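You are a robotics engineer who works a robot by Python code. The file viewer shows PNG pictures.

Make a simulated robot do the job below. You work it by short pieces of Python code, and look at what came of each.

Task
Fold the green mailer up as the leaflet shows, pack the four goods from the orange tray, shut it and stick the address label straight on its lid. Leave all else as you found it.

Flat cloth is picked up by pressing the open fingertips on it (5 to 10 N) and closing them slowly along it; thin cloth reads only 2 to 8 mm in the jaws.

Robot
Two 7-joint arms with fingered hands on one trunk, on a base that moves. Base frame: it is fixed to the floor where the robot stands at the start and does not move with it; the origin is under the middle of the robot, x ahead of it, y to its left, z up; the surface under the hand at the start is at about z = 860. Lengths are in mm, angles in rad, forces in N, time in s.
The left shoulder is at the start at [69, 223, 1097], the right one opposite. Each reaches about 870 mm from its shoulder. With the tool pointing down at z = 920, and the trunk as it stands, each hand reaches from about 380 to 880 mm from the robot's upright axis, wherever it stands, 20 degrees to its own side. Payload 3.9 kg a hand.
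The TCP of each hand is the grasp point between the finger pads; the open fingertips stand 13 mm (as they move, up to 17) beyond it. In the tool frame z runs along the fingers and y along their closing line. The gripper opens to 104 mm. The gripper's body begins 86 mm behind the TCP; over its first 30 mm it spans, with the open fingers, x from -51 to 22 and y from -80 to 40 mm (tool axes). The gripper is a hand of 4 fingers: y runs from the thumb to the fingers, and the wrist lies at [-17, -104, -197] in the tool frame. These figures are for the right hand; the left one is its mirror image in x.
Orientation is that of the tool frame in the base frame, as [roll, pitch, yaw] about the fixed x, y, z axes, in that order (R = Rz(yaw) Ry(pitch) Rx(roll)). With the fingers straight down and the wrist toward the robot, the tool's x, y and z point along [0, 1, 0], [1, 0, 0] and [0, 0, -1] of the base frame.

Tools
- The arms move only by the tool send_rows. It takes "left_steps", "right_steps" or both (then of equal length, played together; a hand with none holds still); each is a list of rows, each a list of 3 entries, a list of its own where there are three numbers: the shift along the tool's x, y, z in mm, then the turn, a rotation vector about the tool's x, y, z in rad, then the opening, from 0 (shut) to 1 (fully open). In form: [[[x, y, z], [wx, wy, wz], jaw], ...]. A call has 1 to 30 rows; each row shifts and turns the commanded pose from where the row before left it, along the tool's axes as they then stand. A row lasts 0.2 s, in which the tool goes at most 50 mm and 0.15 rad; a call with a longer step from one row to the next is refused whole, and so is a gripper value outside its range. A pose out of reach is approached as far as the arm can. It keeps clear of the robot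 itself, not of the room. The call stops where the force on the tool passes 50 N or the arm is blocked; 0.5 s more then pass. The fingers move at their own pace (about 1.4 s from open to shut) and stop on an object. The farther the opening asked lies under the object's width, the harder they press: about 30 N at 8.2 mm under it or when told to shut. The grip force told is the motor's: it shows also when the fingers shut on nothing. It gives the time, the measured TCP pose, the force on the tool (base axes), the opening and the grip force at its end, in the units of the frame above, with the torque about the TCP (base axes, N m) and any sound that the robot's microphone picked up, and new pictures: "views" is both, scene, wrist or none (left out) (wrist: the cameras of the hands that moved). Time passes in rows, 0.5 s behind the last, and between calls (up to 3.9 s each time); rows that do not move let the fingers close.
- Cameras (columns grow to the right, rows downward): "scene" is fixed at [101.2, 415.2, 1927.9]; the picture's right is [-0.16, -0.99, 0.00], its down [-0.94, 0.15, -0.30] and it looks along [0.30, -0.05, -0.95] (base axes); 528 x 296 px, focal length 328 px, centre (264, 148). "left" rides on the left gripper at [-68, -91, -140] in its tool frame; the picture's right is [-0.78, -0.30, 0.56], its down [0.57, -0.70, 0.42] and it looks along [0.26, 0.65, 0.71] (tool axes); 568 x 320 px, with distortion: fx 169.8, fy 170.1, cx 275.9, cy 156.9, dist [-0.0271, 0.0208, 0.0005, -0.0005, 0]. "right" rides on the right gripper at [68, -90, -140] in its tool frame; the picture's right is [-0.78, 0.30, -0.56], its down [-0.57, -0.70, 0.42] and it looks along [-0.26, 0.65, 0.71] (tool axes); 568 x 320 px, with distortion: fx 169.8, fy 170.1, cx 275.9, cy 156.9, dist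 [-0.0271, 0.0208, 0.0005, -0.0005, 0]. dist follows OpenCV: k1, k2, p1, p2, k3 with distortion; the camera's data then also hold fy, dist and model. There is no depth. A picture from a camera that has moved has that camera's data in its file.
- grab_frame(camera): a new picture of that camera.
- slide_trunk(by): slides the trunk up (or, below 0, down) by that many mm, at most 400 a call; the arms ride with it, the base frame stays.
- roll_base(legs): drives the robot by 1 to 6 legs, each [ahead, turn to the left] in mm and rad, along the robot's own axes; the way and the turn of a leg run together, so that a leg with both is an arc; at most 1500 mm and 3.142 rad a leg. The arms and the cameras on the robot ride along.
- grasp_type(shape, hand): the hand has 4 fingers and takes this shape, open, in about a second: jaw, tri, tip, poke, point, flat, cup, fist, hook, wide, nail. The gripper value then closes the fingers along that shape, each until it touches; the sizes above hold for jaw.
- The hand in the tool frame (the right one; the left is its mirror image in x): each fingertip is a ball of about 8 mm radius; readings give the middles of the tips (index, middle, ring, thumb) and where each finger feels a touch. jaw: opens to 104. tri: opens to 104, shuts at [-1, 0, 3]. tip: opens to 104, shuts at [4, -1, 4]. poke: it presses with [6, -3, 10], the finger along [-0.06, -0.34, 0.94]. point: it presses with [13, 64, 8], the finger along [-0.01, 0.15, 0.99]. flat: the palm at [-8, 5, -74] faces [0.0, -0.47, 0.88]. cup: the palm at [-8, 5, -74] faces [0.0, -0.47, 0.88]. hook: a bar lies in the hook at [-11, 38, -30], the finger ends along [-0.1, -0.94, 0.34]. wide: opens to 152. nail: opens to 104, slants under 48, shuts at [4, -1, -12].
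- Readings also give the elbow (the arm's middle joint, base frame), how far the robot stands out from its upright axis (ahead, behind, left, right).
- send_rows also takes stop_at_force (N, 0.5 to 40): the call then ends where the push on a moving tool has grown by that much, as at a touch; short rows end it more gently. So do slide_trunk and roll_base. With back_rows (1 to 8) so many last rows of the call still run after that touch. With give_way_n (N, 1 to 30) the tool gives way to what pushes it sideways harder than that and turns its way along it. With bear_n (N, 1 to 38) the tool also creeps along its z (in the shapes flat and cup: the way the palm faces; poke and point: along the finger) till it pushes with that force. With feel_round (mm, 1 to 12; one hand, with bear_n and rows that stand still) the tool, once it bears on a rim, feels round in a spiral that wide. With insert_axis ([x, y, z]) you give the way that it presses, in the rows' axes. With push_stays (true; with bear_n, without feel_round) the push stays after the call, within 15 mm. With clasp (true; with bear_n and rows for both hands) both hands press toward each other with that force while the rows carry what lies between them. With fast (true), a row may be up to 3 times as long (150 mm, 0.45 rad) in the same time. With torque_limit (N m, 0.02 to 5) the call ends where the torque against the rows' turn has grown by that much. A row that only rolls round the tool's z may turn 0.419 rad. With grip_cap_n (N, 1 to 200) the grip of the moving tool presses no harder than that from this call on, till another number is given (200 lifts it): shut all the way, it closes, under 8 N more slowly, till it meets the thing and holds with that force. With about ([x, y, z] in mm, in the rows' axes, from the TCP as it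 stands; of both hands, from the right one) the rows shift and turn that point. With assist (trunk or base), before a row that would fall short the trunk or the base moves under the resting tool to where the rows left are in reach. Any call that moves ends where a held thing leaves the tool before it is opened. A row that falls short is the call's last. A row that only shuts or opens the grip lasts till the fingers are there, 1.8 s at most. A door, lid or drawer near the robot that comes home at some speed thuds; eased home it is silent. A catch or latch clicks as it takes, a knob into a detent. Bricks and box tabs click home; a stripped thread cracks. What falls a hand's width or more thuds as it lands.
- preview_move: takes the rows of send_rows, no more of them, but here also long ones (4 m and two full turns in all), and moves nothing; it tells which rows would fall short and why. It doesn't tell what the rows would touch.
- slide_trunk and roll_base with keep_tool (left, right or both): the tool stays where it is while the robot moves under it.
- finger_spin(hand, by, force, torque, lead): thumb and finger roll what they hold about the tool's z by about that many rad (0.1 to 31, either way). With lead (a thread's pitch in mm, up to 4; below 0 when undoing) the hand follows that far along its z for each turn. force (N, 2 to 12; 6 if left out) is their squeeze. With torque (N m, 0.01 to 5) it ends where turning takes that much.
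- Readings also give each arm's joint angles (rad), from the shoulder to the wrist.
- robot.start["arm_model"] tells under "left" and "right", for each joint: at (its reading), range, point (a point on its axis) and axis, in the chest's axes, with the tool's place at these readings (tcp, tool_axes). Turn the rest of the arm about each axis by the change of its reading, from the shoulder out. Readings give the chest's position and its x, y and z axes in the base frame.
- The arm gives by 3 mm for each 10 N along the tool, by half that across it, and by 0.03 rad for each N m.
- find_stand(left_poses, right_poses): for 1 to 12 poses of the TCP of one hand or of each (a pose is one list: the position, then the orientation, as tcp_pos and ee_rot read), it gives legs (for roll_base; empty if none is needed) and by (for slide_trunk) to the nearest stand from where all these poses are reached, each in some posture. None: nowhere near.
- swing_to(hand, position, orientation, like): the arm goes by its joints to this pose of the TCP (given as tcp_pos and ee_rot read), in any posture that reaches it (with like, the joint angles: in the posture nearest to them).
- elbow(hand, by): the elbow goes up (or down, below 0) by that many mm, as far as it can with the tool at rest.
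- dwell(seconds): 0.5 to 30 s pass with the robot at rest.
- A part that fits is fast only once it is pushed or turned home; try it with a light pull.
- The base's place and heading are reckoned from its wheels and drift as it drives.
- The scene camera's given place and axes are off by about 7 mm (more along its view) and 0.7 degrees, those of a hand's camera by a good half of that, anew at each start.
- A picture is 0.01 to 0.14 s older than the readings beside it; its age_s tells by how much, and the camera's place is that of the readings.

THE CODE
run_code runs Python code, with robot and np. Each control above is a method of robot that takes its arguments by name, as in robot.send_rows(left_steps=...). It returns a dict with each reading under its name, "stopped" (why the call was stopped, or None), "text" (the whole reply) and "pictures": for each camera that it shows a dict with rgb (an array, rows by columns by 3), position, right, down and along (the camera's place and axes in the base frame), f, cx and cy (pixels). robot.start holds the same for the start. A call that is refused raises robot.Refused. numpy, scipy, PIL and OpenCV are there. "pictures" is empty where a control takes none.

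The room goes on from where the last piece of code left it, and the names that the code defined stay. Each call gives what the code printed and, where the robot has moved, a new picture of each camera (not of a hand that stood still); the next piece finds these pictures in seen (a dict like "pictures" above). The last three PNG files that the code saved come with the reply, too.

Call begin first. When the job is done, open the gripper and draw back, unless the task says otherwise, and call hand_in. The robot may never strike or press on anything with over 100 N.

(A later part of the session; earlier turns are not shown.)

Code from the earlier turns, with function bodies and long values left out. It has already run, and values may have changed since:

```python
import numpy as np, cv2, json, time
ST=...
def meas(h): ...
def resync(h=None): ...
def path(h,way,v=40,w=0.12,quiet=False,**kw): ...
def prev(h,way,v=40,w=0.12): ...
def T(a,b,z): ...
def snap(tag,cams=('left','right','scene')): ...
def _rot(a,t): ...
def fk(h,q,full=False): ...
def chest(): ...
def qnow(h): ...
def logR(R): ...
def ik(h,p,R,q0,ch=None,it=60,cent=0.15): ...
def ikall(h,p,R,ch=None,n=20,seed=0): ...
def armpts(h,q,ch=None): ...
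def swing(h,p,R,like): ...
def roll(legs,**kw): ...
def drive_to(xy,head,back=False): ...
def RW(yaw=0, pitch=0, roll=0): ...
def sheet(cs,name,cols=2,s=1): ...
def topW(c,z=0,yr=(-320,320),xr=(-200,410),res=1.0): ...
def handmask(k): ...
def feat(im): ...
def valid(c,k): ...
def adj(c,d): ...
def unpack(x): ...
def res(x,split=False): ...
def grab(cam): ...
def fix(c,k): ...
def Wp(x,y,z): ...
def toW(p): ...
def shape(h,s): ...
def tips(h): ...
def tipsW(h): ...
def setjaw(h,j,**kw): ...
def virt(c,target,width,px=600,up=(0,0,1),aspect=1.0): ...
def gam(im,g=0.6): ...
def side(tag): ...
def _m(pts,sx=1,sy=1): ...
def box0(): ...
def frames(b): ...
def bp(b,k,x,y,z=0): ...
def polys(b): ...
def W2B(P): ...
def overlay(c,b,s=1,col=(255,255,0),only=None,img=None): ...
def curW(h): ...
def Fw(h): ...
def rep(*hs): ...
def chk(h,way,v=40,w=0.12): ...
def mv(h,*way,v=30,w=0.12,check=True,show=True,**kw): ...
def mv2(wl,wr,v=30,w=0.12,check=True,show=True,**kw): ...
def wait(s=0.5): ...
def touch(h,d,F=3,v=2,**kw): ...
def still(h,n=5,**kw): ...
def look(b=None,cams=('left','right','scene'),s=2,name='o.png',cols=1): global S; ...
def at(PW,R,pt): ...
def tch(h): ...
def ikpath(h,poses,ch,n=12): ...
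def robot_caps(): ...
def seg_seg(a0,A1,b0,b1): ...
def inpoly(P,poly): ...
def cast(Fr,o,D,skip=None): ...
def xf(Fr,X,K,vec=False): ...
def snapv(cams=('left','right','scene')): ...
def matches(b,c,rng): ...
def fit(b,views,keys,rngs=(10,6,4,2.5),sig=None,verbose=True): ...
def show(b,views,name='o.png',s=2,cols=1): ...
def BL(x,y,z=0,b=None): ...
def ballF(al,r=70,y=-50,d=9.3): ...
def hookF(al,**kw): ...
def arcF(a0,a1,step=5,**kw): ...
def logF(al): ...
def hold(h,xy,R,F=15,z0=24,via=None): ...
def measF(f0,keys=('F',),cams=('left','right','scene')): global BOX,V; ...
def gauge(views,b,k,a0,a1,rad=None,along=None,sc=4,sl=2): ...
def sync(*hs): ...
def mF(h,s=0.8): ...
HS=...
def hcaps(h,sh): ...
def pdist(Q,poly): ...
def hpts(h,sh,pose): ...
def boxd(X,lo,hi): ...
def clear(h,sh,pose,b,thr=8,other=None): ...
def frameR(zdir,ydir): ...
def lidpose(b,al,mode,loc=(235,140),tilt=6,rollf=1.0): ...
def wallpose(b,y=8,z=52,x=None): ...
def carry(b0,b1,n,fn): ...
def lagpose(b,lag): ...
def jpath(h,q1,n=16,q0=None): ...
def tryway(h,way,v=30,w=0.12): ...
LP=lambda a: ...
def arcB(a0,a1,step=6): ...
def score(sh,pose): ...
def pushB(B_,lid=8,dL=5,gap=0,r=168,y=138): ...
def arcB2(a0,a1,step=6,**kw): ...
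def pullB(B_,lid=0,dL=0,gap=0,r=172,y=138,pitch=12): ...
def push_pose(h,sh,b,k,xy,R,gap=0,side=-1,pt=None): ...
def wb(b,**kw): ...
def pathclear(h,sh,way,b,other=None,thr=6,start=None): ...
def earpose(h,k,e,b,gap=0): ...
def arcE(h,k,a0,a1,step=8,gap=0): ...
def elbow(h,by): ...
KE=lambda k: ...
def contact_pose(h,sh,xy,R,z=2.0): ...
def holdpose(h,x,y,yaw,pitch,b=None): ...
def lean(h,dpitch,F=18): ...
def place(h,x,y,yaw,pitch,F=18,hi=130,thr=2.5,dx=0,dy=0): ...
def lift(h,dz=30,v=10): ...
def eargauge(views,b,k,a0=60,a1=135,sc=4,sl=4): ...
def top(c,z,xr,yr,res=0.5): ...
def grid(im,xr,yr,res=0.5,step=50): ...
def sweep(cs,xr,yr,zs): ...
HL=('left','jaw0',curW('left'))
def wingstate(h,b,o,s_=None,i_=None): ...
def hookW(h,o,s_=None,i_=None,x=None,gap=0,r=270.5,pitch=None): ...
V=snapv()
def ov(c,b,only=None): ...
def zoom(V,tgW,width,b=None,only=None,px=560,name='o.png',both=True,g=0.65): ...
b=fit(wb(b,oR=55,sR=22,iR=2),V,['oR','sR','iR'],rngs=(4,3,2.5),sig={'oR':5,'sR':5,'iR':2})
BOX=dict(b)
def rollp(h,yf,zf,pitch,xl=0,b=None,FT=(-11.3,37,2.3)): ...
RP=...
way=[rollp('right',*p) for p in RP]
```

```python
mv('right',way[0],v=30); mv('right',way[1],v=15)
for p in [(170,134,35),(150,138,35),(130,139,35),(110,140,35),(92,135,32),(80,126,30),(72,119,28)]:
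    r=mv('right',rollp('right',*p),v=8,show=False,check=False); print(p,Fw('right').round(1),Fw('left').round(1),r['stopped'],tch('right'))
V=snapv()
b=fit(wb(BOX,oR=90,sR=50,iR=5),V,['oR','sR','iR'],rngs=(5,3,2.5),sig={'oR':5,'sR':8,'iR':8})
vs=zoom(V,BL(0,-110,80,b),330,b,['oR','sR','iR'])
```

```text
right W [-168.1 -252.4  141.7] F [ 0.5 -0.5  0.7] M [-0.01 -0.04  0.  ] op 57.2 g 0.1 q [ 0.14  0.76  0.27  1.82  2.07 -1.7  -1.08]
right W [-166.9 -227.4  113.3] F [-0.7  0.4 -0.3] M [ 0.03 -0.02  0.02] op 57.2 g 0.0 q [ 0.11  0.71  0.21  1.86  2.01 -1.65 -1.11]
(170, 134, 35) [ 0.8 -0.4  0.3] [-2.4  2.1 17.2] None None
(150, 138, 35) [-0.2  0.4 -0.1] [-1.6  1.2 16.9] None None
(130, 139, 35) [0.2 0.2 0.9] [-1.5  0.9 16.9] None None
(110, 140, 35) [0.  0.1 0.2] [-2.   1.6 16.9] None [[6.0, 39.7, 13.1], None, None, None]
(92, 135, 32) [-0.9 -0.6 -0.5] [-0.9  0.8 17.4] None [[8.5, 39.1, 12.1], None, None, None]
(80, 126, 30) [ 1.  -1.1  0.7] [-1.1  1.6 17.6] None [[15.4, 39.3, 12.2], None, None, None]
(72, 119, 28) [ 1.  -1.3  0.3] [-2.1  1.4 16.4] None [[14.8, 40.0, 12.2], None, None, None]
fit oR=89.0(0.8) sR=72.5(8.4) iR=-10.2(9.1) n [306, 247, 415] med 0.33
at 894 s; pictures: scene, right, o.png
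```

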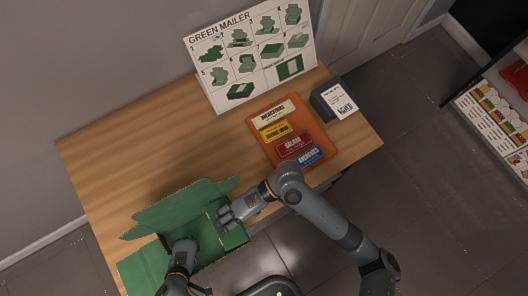

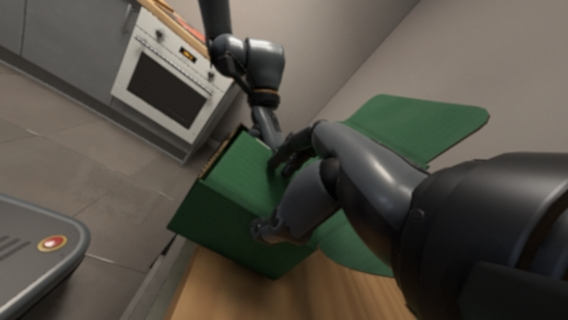

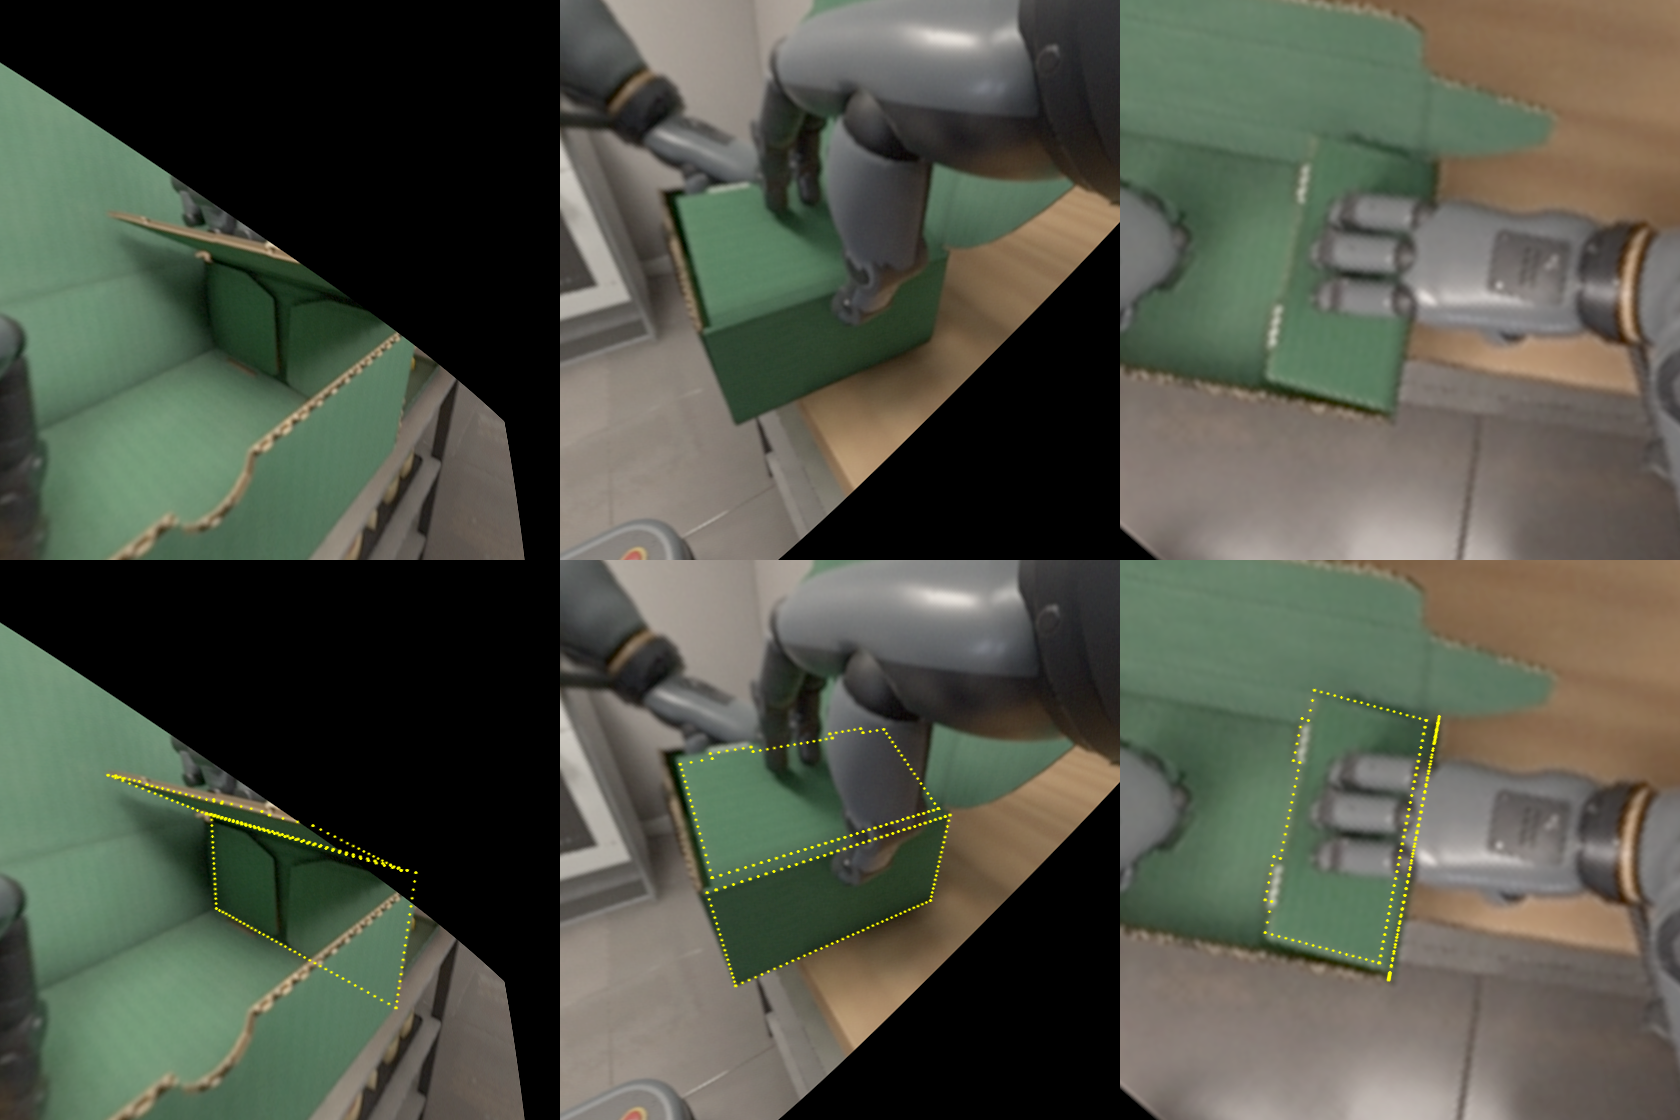

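```python
def logw(h,p):
    o='left' if h=='right' else 'right'
    print(p,'F',Fw(h).round(1),'other',Fw(o).round(1),ST['last']['stopped'],tch(h),ST['last'][h+'_opening'])
    for l in ST['last']['text'].split('\n'):
        if any(w in l.lower() for w in ('sound','click','thud','heard','crack')): print('  >>',l)
for p in [(65,110,26),(60,100,23),(58,89,20),(58,80,17),(58,70,14)]:
    r=mv('right',rollp('right',*p),v=5,show=False,check=False); logw('right',p)
    if np.linalg.norm(Fw('right'))>8: break
V=snapv()
b=fit(wb(b,oR=89,sR=95,iR=10),V,['oR','sR','iR'],rngs=(5,3,2.5),sig={'oR':5,'sR':8,'iR':8})
vs=zoom(V,BL(0,-90,60,b),300,b,['oR','sR','iR'])
```

```text
(65, 110, 26) F [-0.1 -0.8  1.5] other [-1.9  1.4 16.5] None [None, [-12.5, 35.6, 13.3], None, None] 58.2
(60, 100, 23) F [-0.5 -0.9  2.4] other [-1.2  0.9 15.8] None [None, [-12.3, 37.4, 13.3], None, None] 59.0
(58, 89, 20) F [-1.7 -0.4  2.1] other [-1.2  0.6 17. ] None [None, [-11.3, 38.4, 12.7], None, None] 58.9
(58, 80, 17) F [-0.4  0.9  2.5] other [-1.4  0.4 16.6] None [None, [-11.1, 37.1, 13.0], None, None] 58.5
(58, 70, 14) F [-0.3  1.3  1.8] other [-2.1 -0.1 17.6] None [None, [-11.1, 37.5, 12.9], None, None] 58.3
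fit oR=89.3(0.6) sR=100.6(14.8) iR=11.0(16.4) n [211, 199, 370] med 0.38
at 898 s; pictures: scene, right, o.png
```

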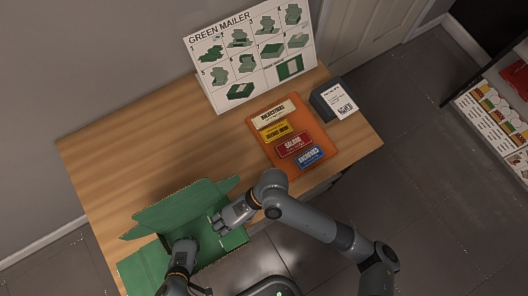

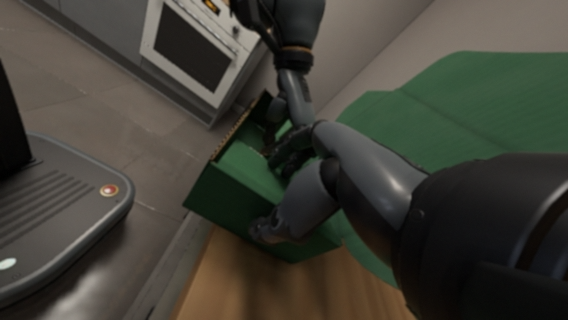

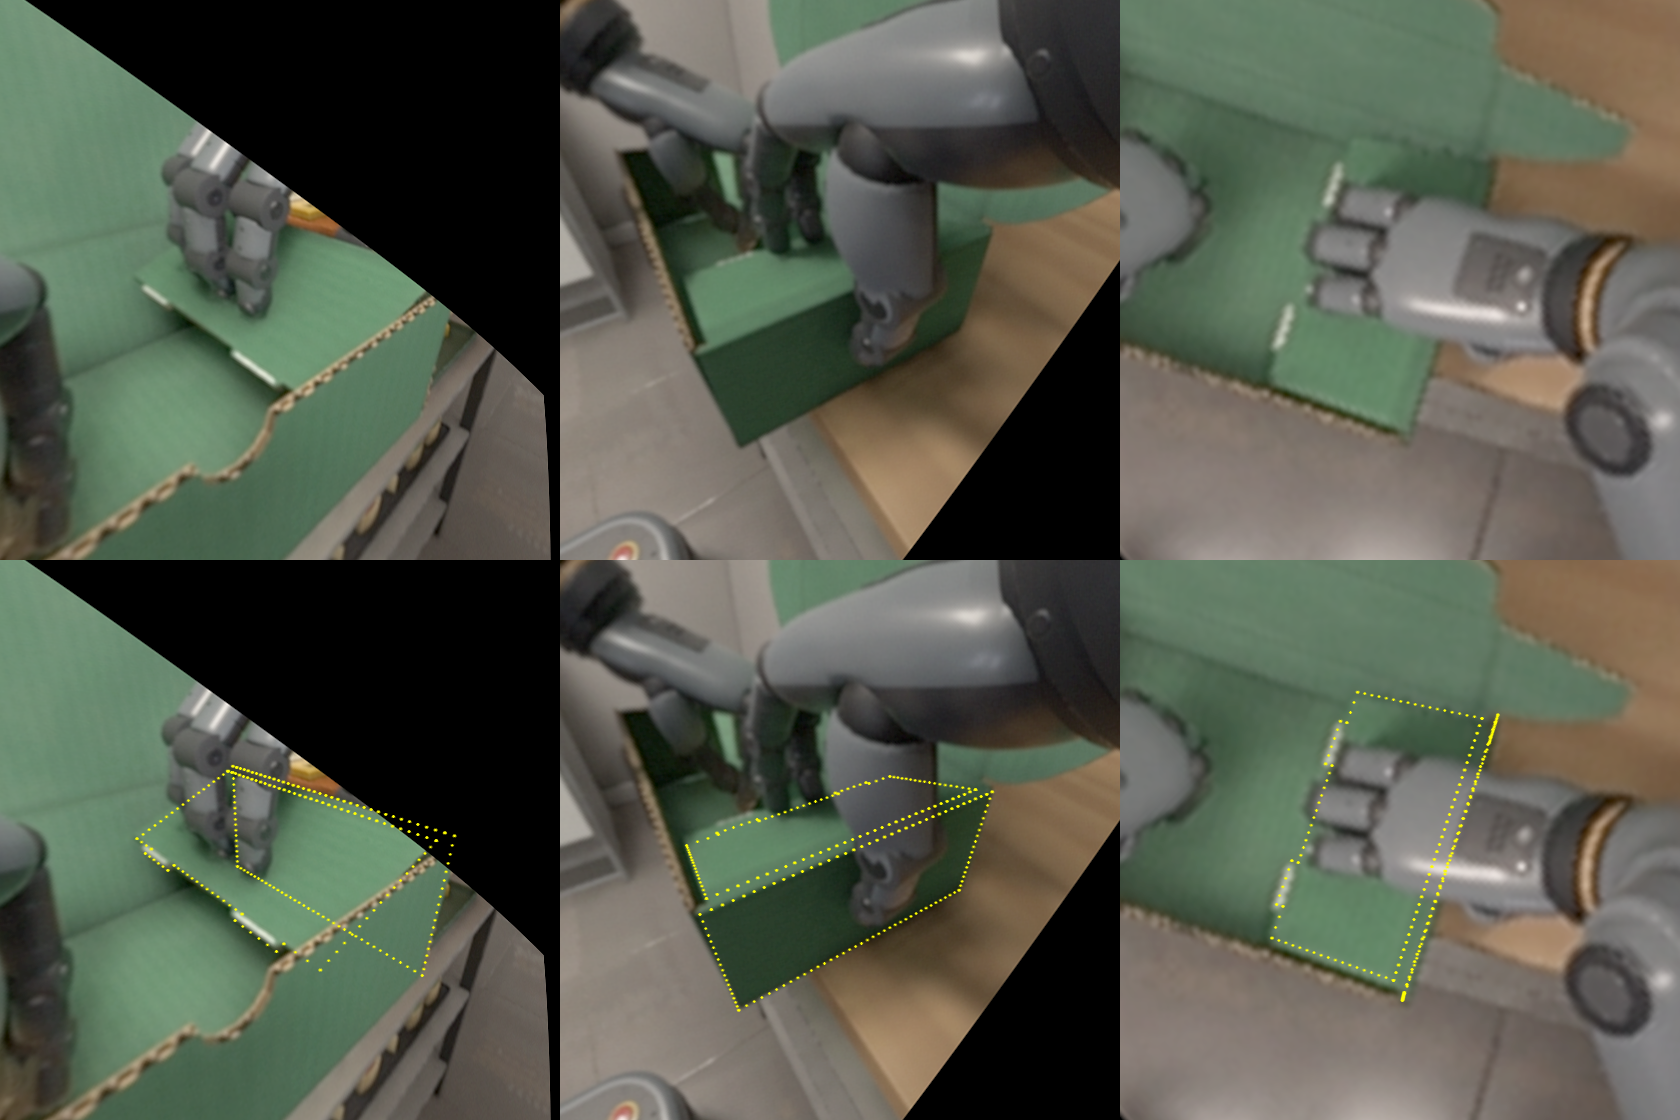

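```python
for p in [(58,62,11),(59,54,7),(59,46,3),(60,40,0)]:
    r=mv('right',rollp('right',*p),v=4,show=False,check=False); logw('right',p)
    if np.linalg.norm(Fw('right'))>8: break
V=snapv()
b=fit(wb(b,oR=88,sR=100,iR=38),V,['oR','sR','iR'],rngs=(5,3,2.5),sig={'oR':5,'sR':8,'iR':8})
vs=zoom(V,BL(0,-90,50,b),300,b,['oR','sR','iR'])
```

```text
(58, 62, 11) F [-0.1  0.3  0.4] other [-2.2  0.9 17.4] None [None, [-11.7, 35.1, 13.9], None, None] 58.0
(59, 54, 7) F [0.9 0.6 2.1] other [-1.   1.5 17.6] None [[10.6, 33.4, 8.7], [-11.7, 36.5, 12.5], None, None] 58.6
(59, 46, 3) F [0.2 0.8 2. ] other [-1.4  0.7 16.7] None [[10.0, 33.4, 9.4], [-11.1, 35.1, 10.8], None, None] 60.5
(60, 40, 0) F [-0.1  0.3  2.4] other [-0.4  0.5 17. ] None [None, [-11.6, 35.5, 12.0], None, None] 58.2
fit oR=88.7(0.6) sR=84.8(12.6) iR=50.7(13.3) n [208, 261, 376] med 0.35
at 902 s; pictures: scene, right, o.png
```

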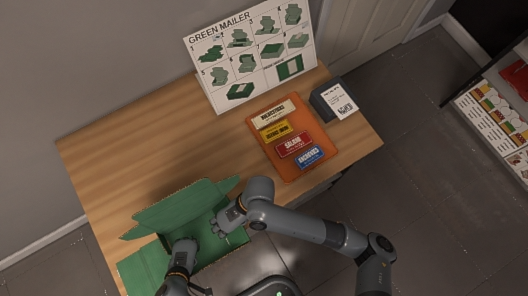

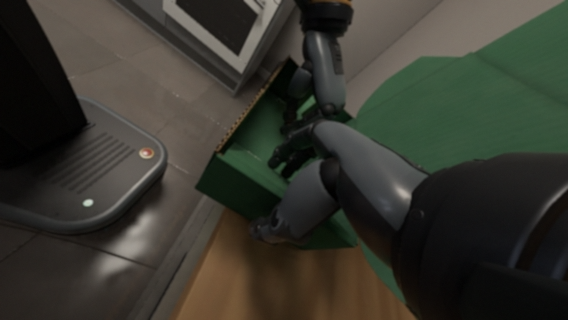

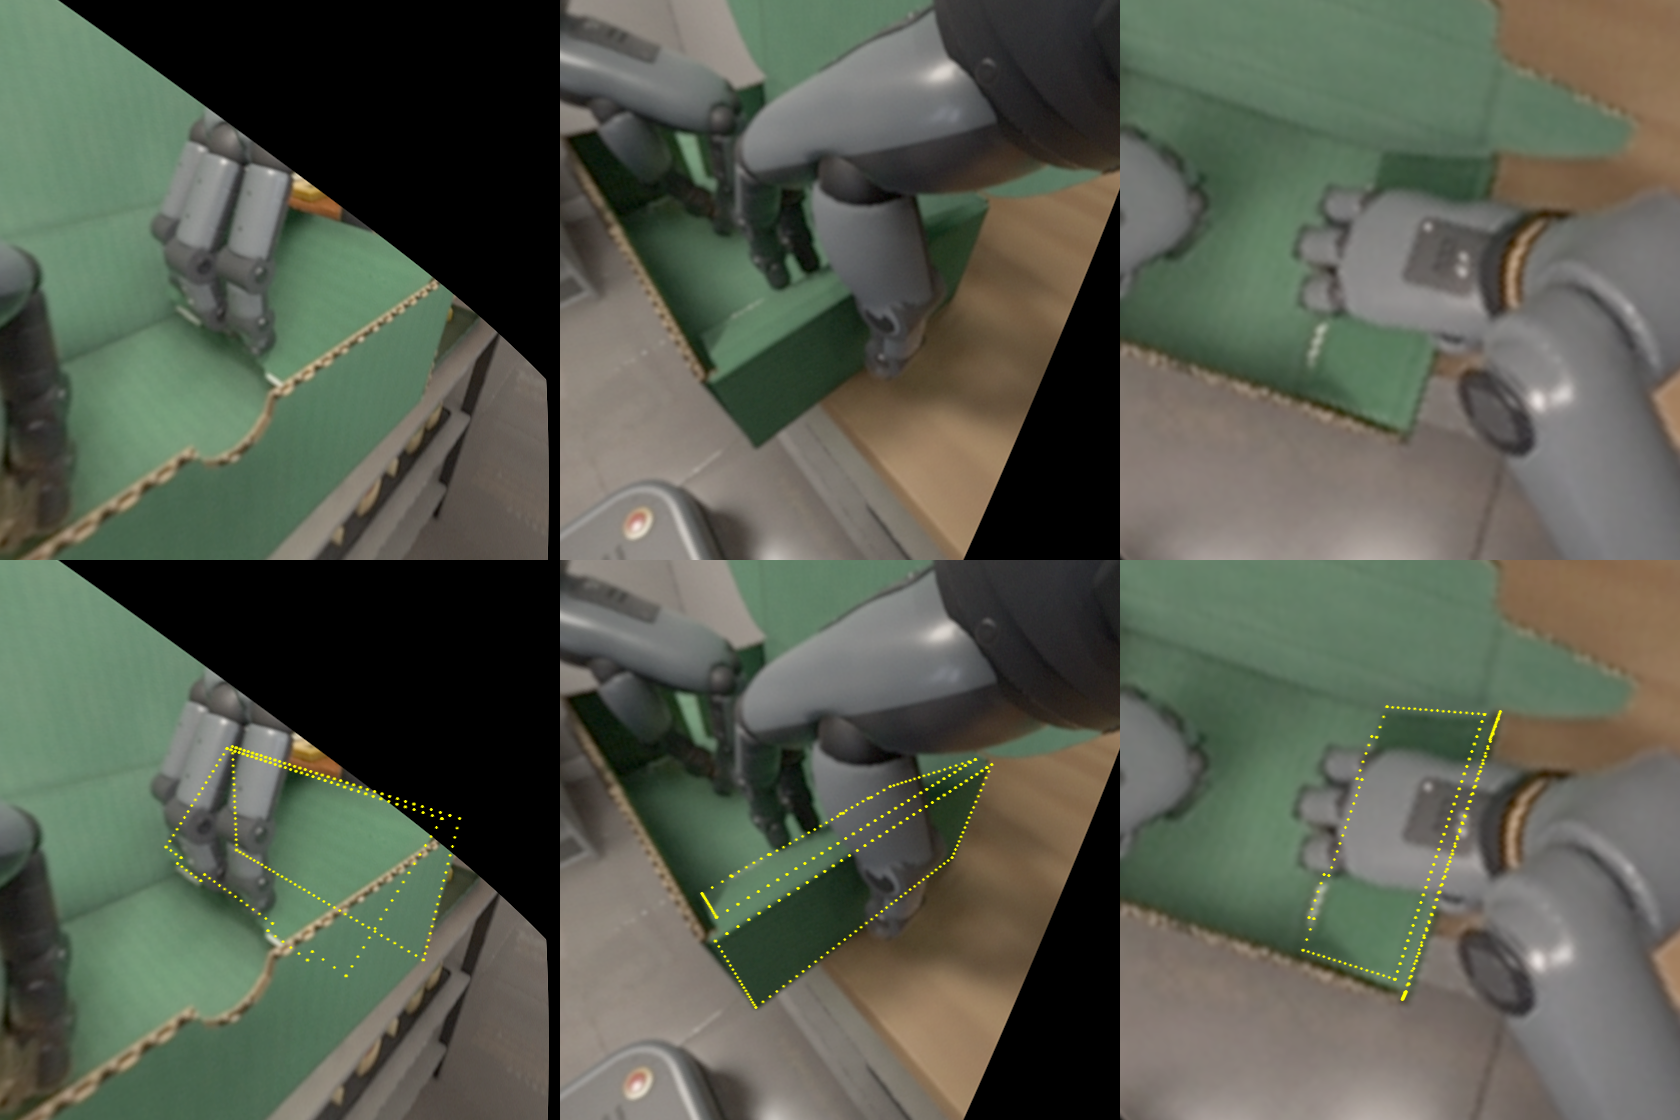

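```python
def sq(h,y,z,j,x=-11,**kw):
    s=1 if h=='left' else -1
    r=mv(h,(BL(x,s*y,z),RW(BOX['yaw']-s*90,0),j),v=3,show=False,check=False,**kw); logw(h,(y,z,j)); print('    g',r[h+'_grip_force'],'tips',tips(h)[:,1]); return r
for y,z,j in [(98,40,0.47),(100,38,0.38),(104,36,0.30)]:
    r=sq('right',y,z,j)
    if np.linalg.norm(Fw('right'))>10: break
V=snapv()
b=fit(wb(b,oR=88,sR=90,iR=68),V,['oR','sR','iR'],rngs=(5,3,2.5),sig={'oR':5,'sR':8,'iR':8})
vs=zoom(V,BL(0,-90,50,b),300,b,['oR','sR','iR'])
```

```text
(98, 40, 0.47) F [0.2 1.5 1.1] other [-0.9  0.1 17.6] None [[10.0, 29.7, 6.8], [-10.6, 30.0, 9.4], [-32.4, 26.4, 4.9], [-0.9, -23.0, 2.9]] 50.6
    g 5.6 tips [ 33.5  35.4  31.2 -30.6]
(100, 38, 0.38) F [0.2 1.4 1.1] other [-1.   1.2 17.7] None [[9.3, 24.2, 8.3], [-11.2, 23.8, 8.0], None, [-0.3, -20.1, 2.5]] 42.4
    g 7.2 tips [ 28.4  30.   30.4 -26.5]
(104, 36, 0.3) F [ 0.2 -5.9  2.6] other [-1.2  3.2 17.1] None [[9.2, 14.3, 5.9], None, None, [0.1, -14.2, 1.8]] 30.0
    g 11.2 tips [ 19.9  20.7  25.8 -20.7]
fit oR=89.7(0.7) sR=69.4(9.6) iR=91.0(9.3) n [162, 242, 413] med 0.47
at 904 s; pictures: scene, right, o.png
```

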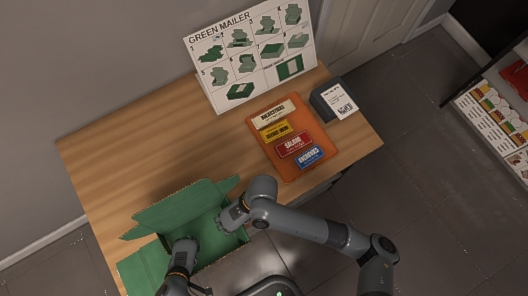

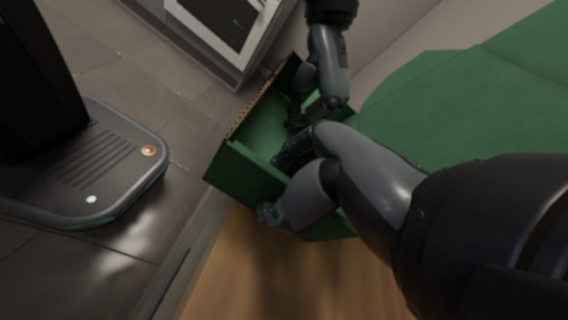

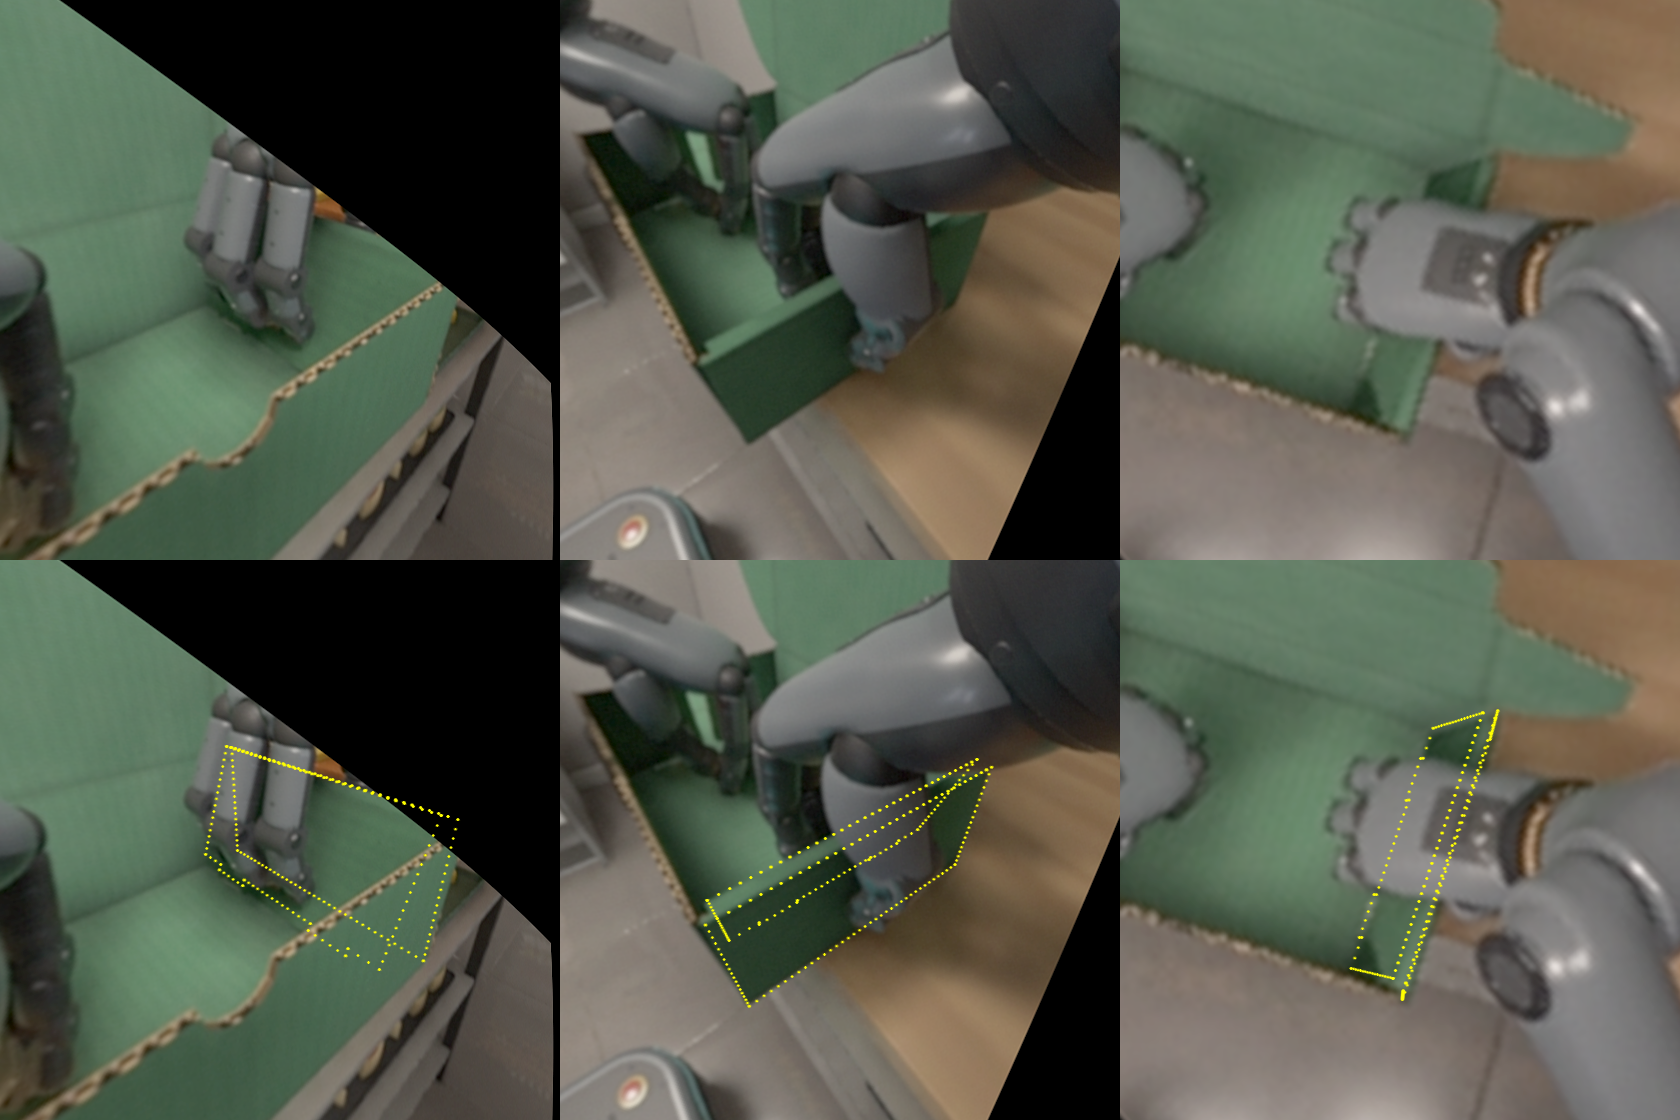

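```python
for y,z,j in [(109.5,35,0.22),(113,34,0.15),(114.5,34,0.08)]:
    r=sq('right',y,z,j)
    if np.linalg.norm(Fw('right'))>12: break
print(r['text'])
V=snapv()
b=fit(wb(b,oR=90,sR=88,iR=90),V,['oR','sR','iR'],rngs=(4,3,2.5),sig={'oR':3,'sR':5,'iR':5})
vs=zoom(V,BL(0,-100,40,b),260,b,['oR','sR','iR'])
```

```text
(109.5, 35, 0.22) F [0.1 1.7 1.5] other [-1.1 -1.2 17.5] None [[8.2, 14.1, 5.8], [-11.1, 14.1, 5.4], None, [0.1, -11.5, 1.4]] 24.1
    g 8.1 tips [ 19.5  19.6  22.1 -16.8]
(113, 34, 0.15) F [-1.2  4.4  4.7] other [-1.3  0.1 17.7] None [[7.5, 13.8, 4.7], [-10.6, 14.2, 4.8], [-31.0, 12.8, 1.1], [0.1, -9.9, 1.1]] 21.1
    g 24.8 tips [ 18.9  19.6  19.2 -14.9]
(114.5, 34, 0.08) F [-2.3  3.3  3.5] other [ 0.9 -0.5 19.2] None [[7.8, 12.7, 3.3], [-11.4, 12.9, 4.5], [-30.4, 11.5, 0.9], [-0.3, -7.6, 1.1]] 20.7
    g 30.4 tips [ 17.6  17.4  17.6 -12.4]
t: 906.5
left_tcp_pos: [160.2, 620.7, 875.6]
left_ee_rot: [3.051, -0.001, 1.443]
left_contact_force: [1.0, -0.1, 19.2]
left_still pressing with: 18
left_wrist_torque: [0.01, -0.06, 0.04]
left_opening: 0.0
left_grip_force: 29.7
left_shape: jaw
left_fingertips: [[-7.0, 0.7, 3.1], [11.3, 3.5, 2.8], [30.4, 3.7, 0.6], [3.0, -0.4, 0.7]]
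left_joint angles: [0.346, 0.819, -0.99, 2.292, 0.183, -1.169, 0.866]
left_elbow: [-221.7, 876.1, 1014.2]
right_tcp_pos: [217.9, 474.1, 895.6]
right_ee_rot: [3.136, -0.002, -2.786]
right_contact_force: [-3.4, 2.1, 3.5]
right_wrist_torque: [0.13, 0.05, 0.0]
right_opening: 20.7
right_grip_force: 30.4
right_shape: jaw
right_fingertips: [[7.7, 17.6, 2.6], [-10.9, 17.4, 2.6], [-31.9, 17.6, -1.4], [0.0, -12.4, 0.9]]
right_touch: [[7.8, 12.7, 3.3], [-11.4, 12.9, 4.5], [-30.4, 11.5, 0.9], [-0.3, -7.6, 1.1]]
right_joint angles: [0.318, 0.763, -0.407, 2.11, 1.347, -1.452, -0.719]
right_elbow: [67.0, 108.6, 1014.1]
right joints allow a turn about the tool's z of: [2.618, -2.967]
trunk travel left (down, up): [-659.0, 281.0]
robot x, y, heading: [-248.4, 428.1, 0.353]
stands out: [521.0, 242.0, 484.0, 486.0]
chest position: [-252.2, 426.3, 1208.1]
chest axes: [[0.9383, 0.3458, 0.0022], [-0.3458, 0.9383, -0.0004], [-0.0023, -0.0004, 1.0]]
fit oR=87.6(0.7) sR=88.2(8.2) iR=90.4(8.3) n [183, 245, 380] med 0.48
at 907 s; pictures: scene, right, o.png
```

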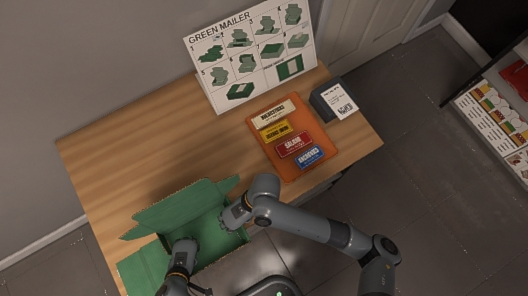

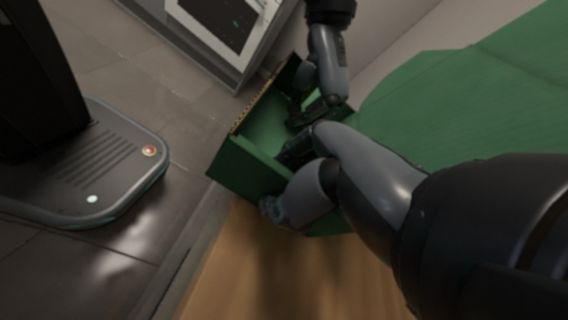

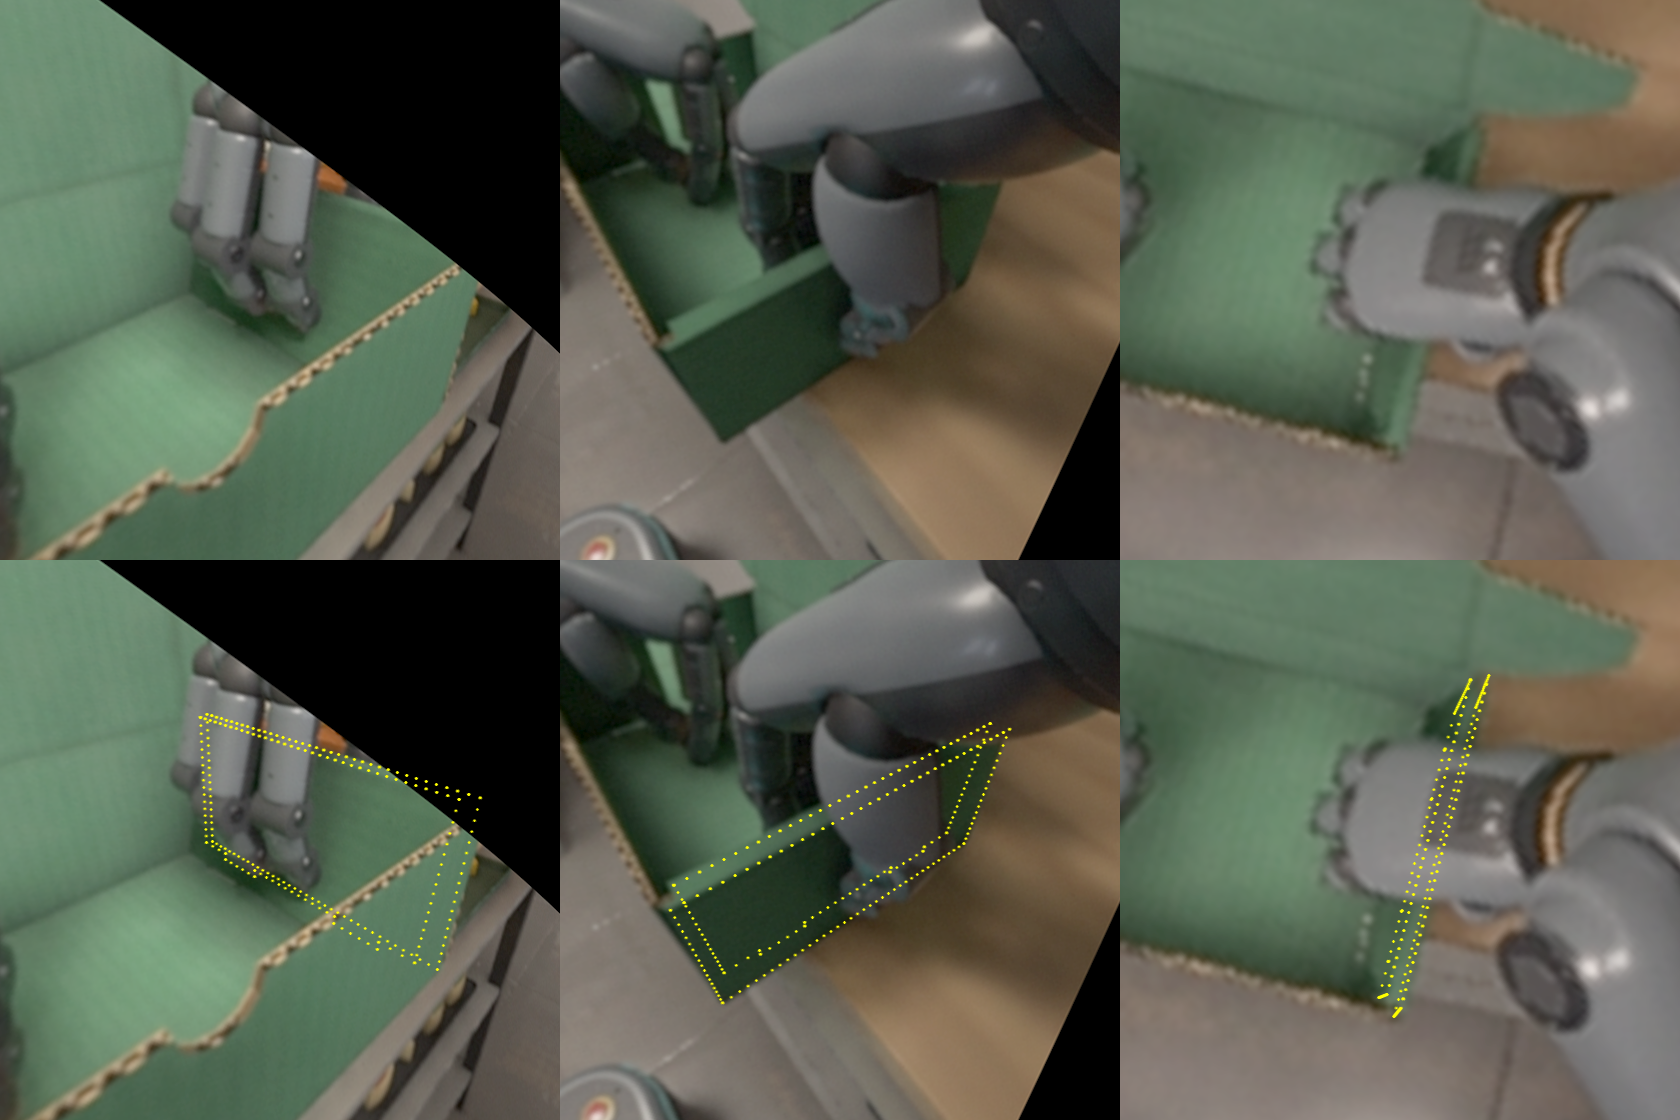

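```python
a=zoom([V[0]],BL(40,-105,25,b),110,None,px=520,name='a.png')
ims=[gam(virt(V[0],W2B(BL(45,-105,20,b)),110,px=520)['rgb'],0.55),gam(virt(V[0],W2B(BL(50,-110,75,b)),110,px=520)['rgb'],0.55),gam(virt(V[1],W2B(BL(-65,-113,75,b)),70,px=520)['rgb'],0.55),gam(virt(V[2],W2B(BL(-40,-110,50,b)),130,px=520)['rgb'],0.6)]
sheet(ims,'a.png',2)
b2=fit(wb(b,oR=89,sR=100,iR=70),V,['x','y','yaw','oR','sR','iR','F','B'],rngs=(4,3,2.5),sig={'oR':3,'sR':15,'iR':15})
vs=zoom(V,BL(0,-100,40,b),260,b2,['oR','sR','iR','base'],both=False)
```

```text
fit x=-149.3(0.2) y=-1.2(0.6) yaw=-2.3(0.1) oR=87.5(0.9) sR=94.9(10.4) iR=71.5(10.1) F=87.7(0.3) B=86.9(0.2) n [220, 211, 403] med 0.27
at 907 s; pictures: a.png, o.png
```

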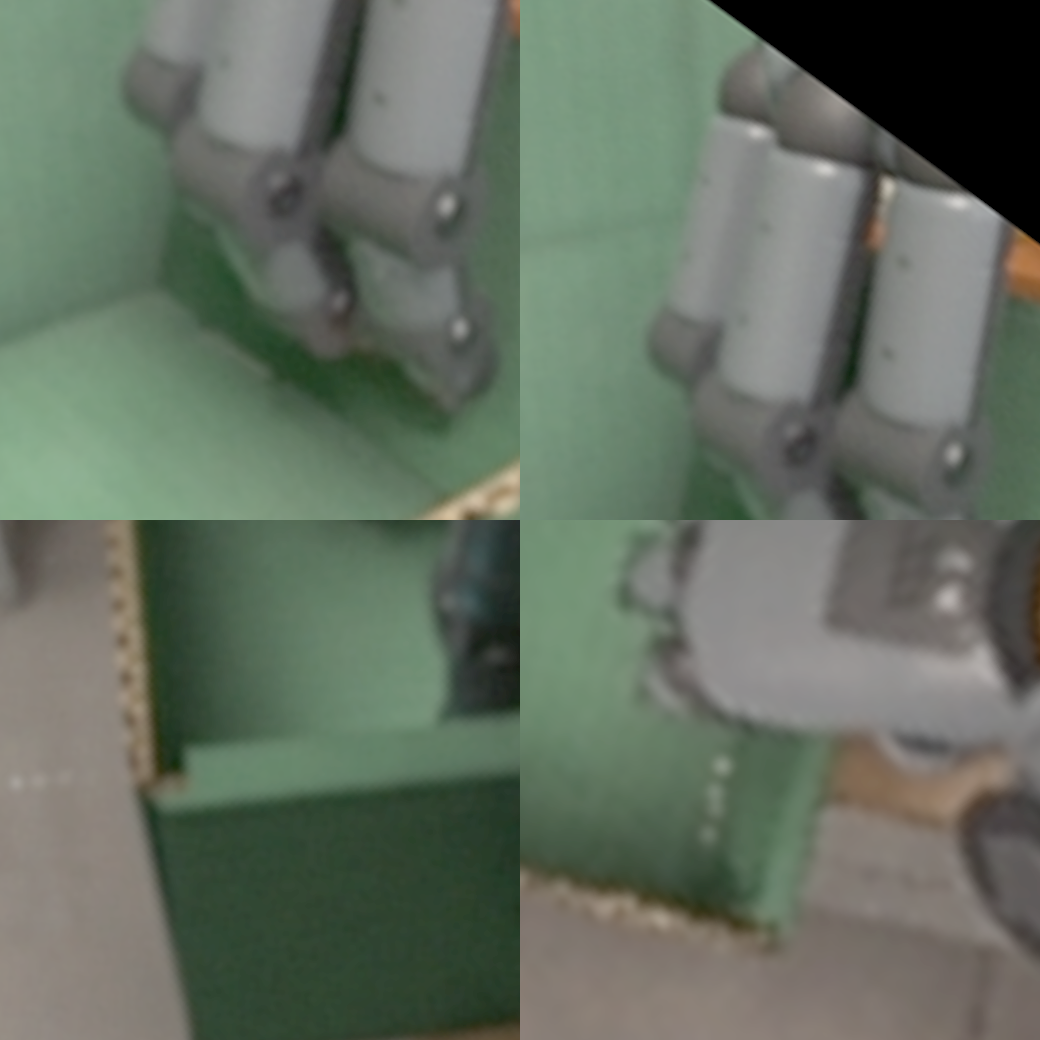

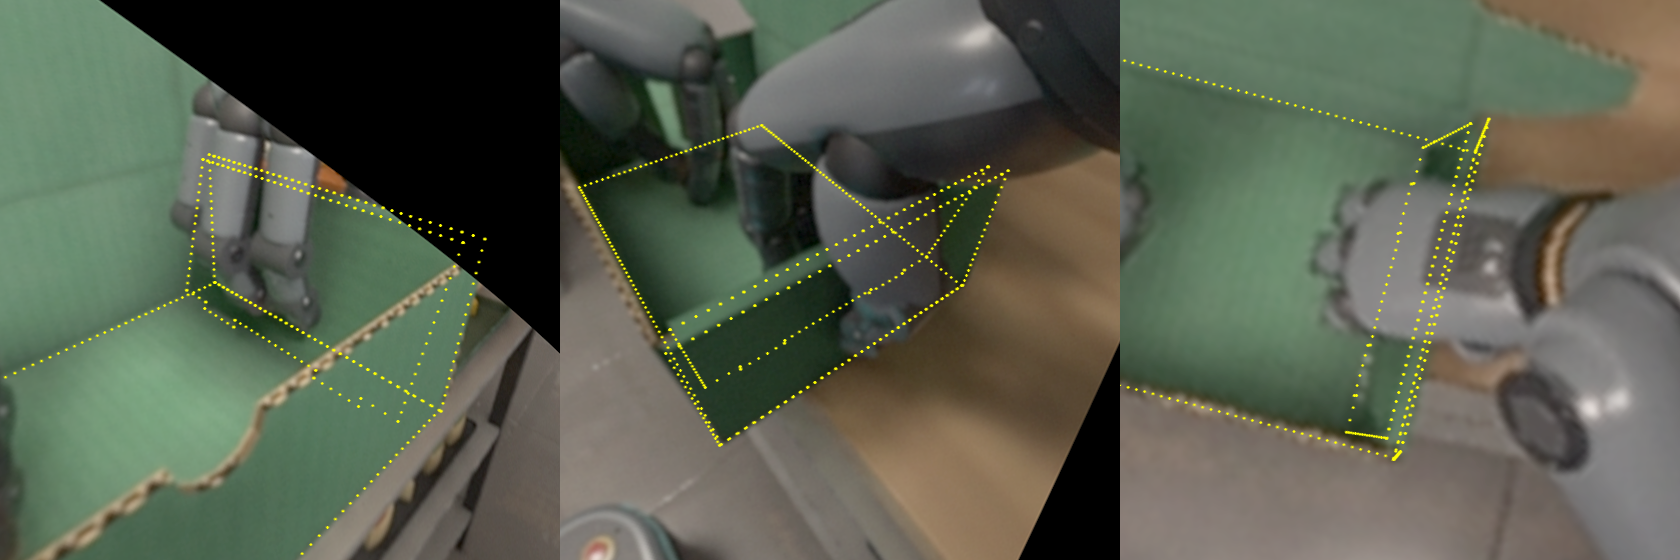

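```python
BOX=dict(b2)
def sq(h,y,z,j,x=-11,pitch=0,v=3,**kw):
    s=1 if h=='left' else -1
    r=mv(h,(BL(x,s*y,z),RW(BOX['yaw']-s*90,pitch),j),v=v,w=0.03,show=False,check=False,**kw); logw(h,(y,z,j,pitch)); print('    g',r[h+'_grip_force'],'tips',tips(h)[:,1],toW(meas(h)[0]).round(1)); return r
r=sq('right',107,34,0.32)
r=sq('right',105,21,0.32)
r=sq('right',107,20,0.24)
r=sq('right',109,20,0.0)
```

```text
(107, 34, 0.32, 0) F [-0.6  0.4  0.7] other [-0.2  0.4 18.9] None None 33.9
  >> heard: click, click, click, click
    g 0.2 tips [ 22.8  24.4  24.2 -27.7] [-163.7 -107.6   34. ]
(105, 21, 0.32, 0) F [ 0.  -0.4 -1.1] other [ 0.3  1.1 19.1] None None 32.6
    g 0.0 tips [ 23.4  25.5  24.2 -26.7] [-165.7 -104.3   20.7]
(107, 20, 0.24, 0) F [-0.1 -6.1  0.1] other [-0.4  3.1 19.5] None [None, None, None, [0.4, -11.9, 3.0]] 25.5
    g 0.0 tips [ 14.8  19.2  17.7 -17.4] [-163.7 -108.5   20.4]
(109, 20, 0.0, 0) F [-0.1 -0.5  0.7] other [ 0.2  1.5 19. ] None None 16.4
    g 0.1 tips [ 12.9  13.3  11.5 -21.9] [-164.1 -107.9   21.3]
at 912 s; pictures: scene, right
```

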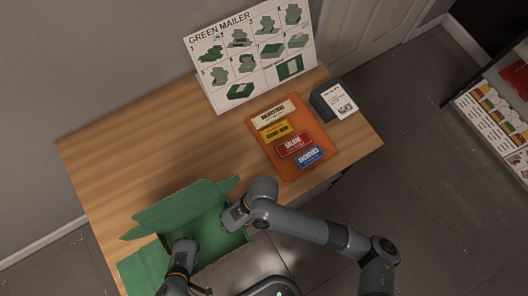

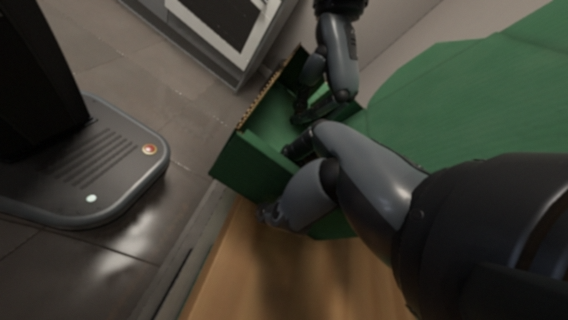

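```python
r=sq('right',114,20,0.0); wait(1.0); logw('right','held'); print(ST['last']['right_grip_force'],tips('right'))
r=sq('right',114,22,0.4); wait(0.5); logw('right','open')
r=sq('right',114,110,0.4,v=15)
mv('right',(BL(-30,-150,190),RW(75,5)),v=25)
V=snapv()
b=fit(wb(BOX,oR=90,sR=90,iR=90),V,['x','y','yaw','oR','sR','iR','F','B'],rngs=(4,3,2.5),sig={'oR':3,'sR':8,'iR':8})
vs=zoom(V,BL(0,-100,40,b),260,b,['oR','sR','iR','base'])
```

```text
(114, 20, 0.0, 0) F [0.7 7.2 0.8] other [ 0.1 -1.7 18.3] None [[7.2, -2.1, 4.3], [-10.7, -2.1, 2.5], [-30.6, -2.4, 1.2], [-0.5, -10.8, 1.7]] 0.3
    g 30.2 tips [  3.3   3.4   3.5 -16.1] [-163.4 -109.8   22.3]
held F [1.5 6.5 0. ] other [ 0.4 -0.6 16.6] None [[6.8, -1.5, 3.6], [-10.3, -1.8, 3.1], [-30.2, -2.7, 1.7], [0.1, -10.7, 1.8]] 0.3
30.1 [[  7.7   3.3   4.3]
 [-10.4   3.4   2.6]
 [-30.1   3.5   0.3]
 [  0.  -16.1   2.2]]
(114, 22, 0.4, 0) F [ 0.6  5.4 -1.2] other [-0.2  0.1 17.9] None [[7.2, 0.0, 4.9], [-11.5, 0.2, 3.0], [-30.6, 0.0, 2.0], None] 5.5
    g 0.0 tips [  6.8   7.    6.9 -16.3] [-164.5 -112.1   22.1]
open F [-0.2  0.1 -0.4] other [-1.5  0.9 18.6] None None 34.4
(114, 110, 0.4, 0) F [ 0.7  1.  -0.4] other [-0.4  1.1 18.2] None None 41.9
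    g 0.0 tips [ 28.1  28.6  28.3 -30.3] [-163.8 -115.9  109.3]
right W [-186.8 -148.8  191. ] F [ 0.1 -0.5 -0.9] M [ 0.02 -0.01  0.01] op 41.9 g 0.1 q [ 0.32  0.87 -0.    2.35  1.59 -1.59 -0.36]
fit x=-149.3(0.2) y=0.7(0.7) yaw=-2.3(0.1) oR=87.1(0.9) sR=92.3(6.1) iR=87.7(5.9) F=87.9(0.2) B=86.9(0.2) n [303, 306, 360] med 0.31
at 918 s; pictures: scene, right, o.png
```

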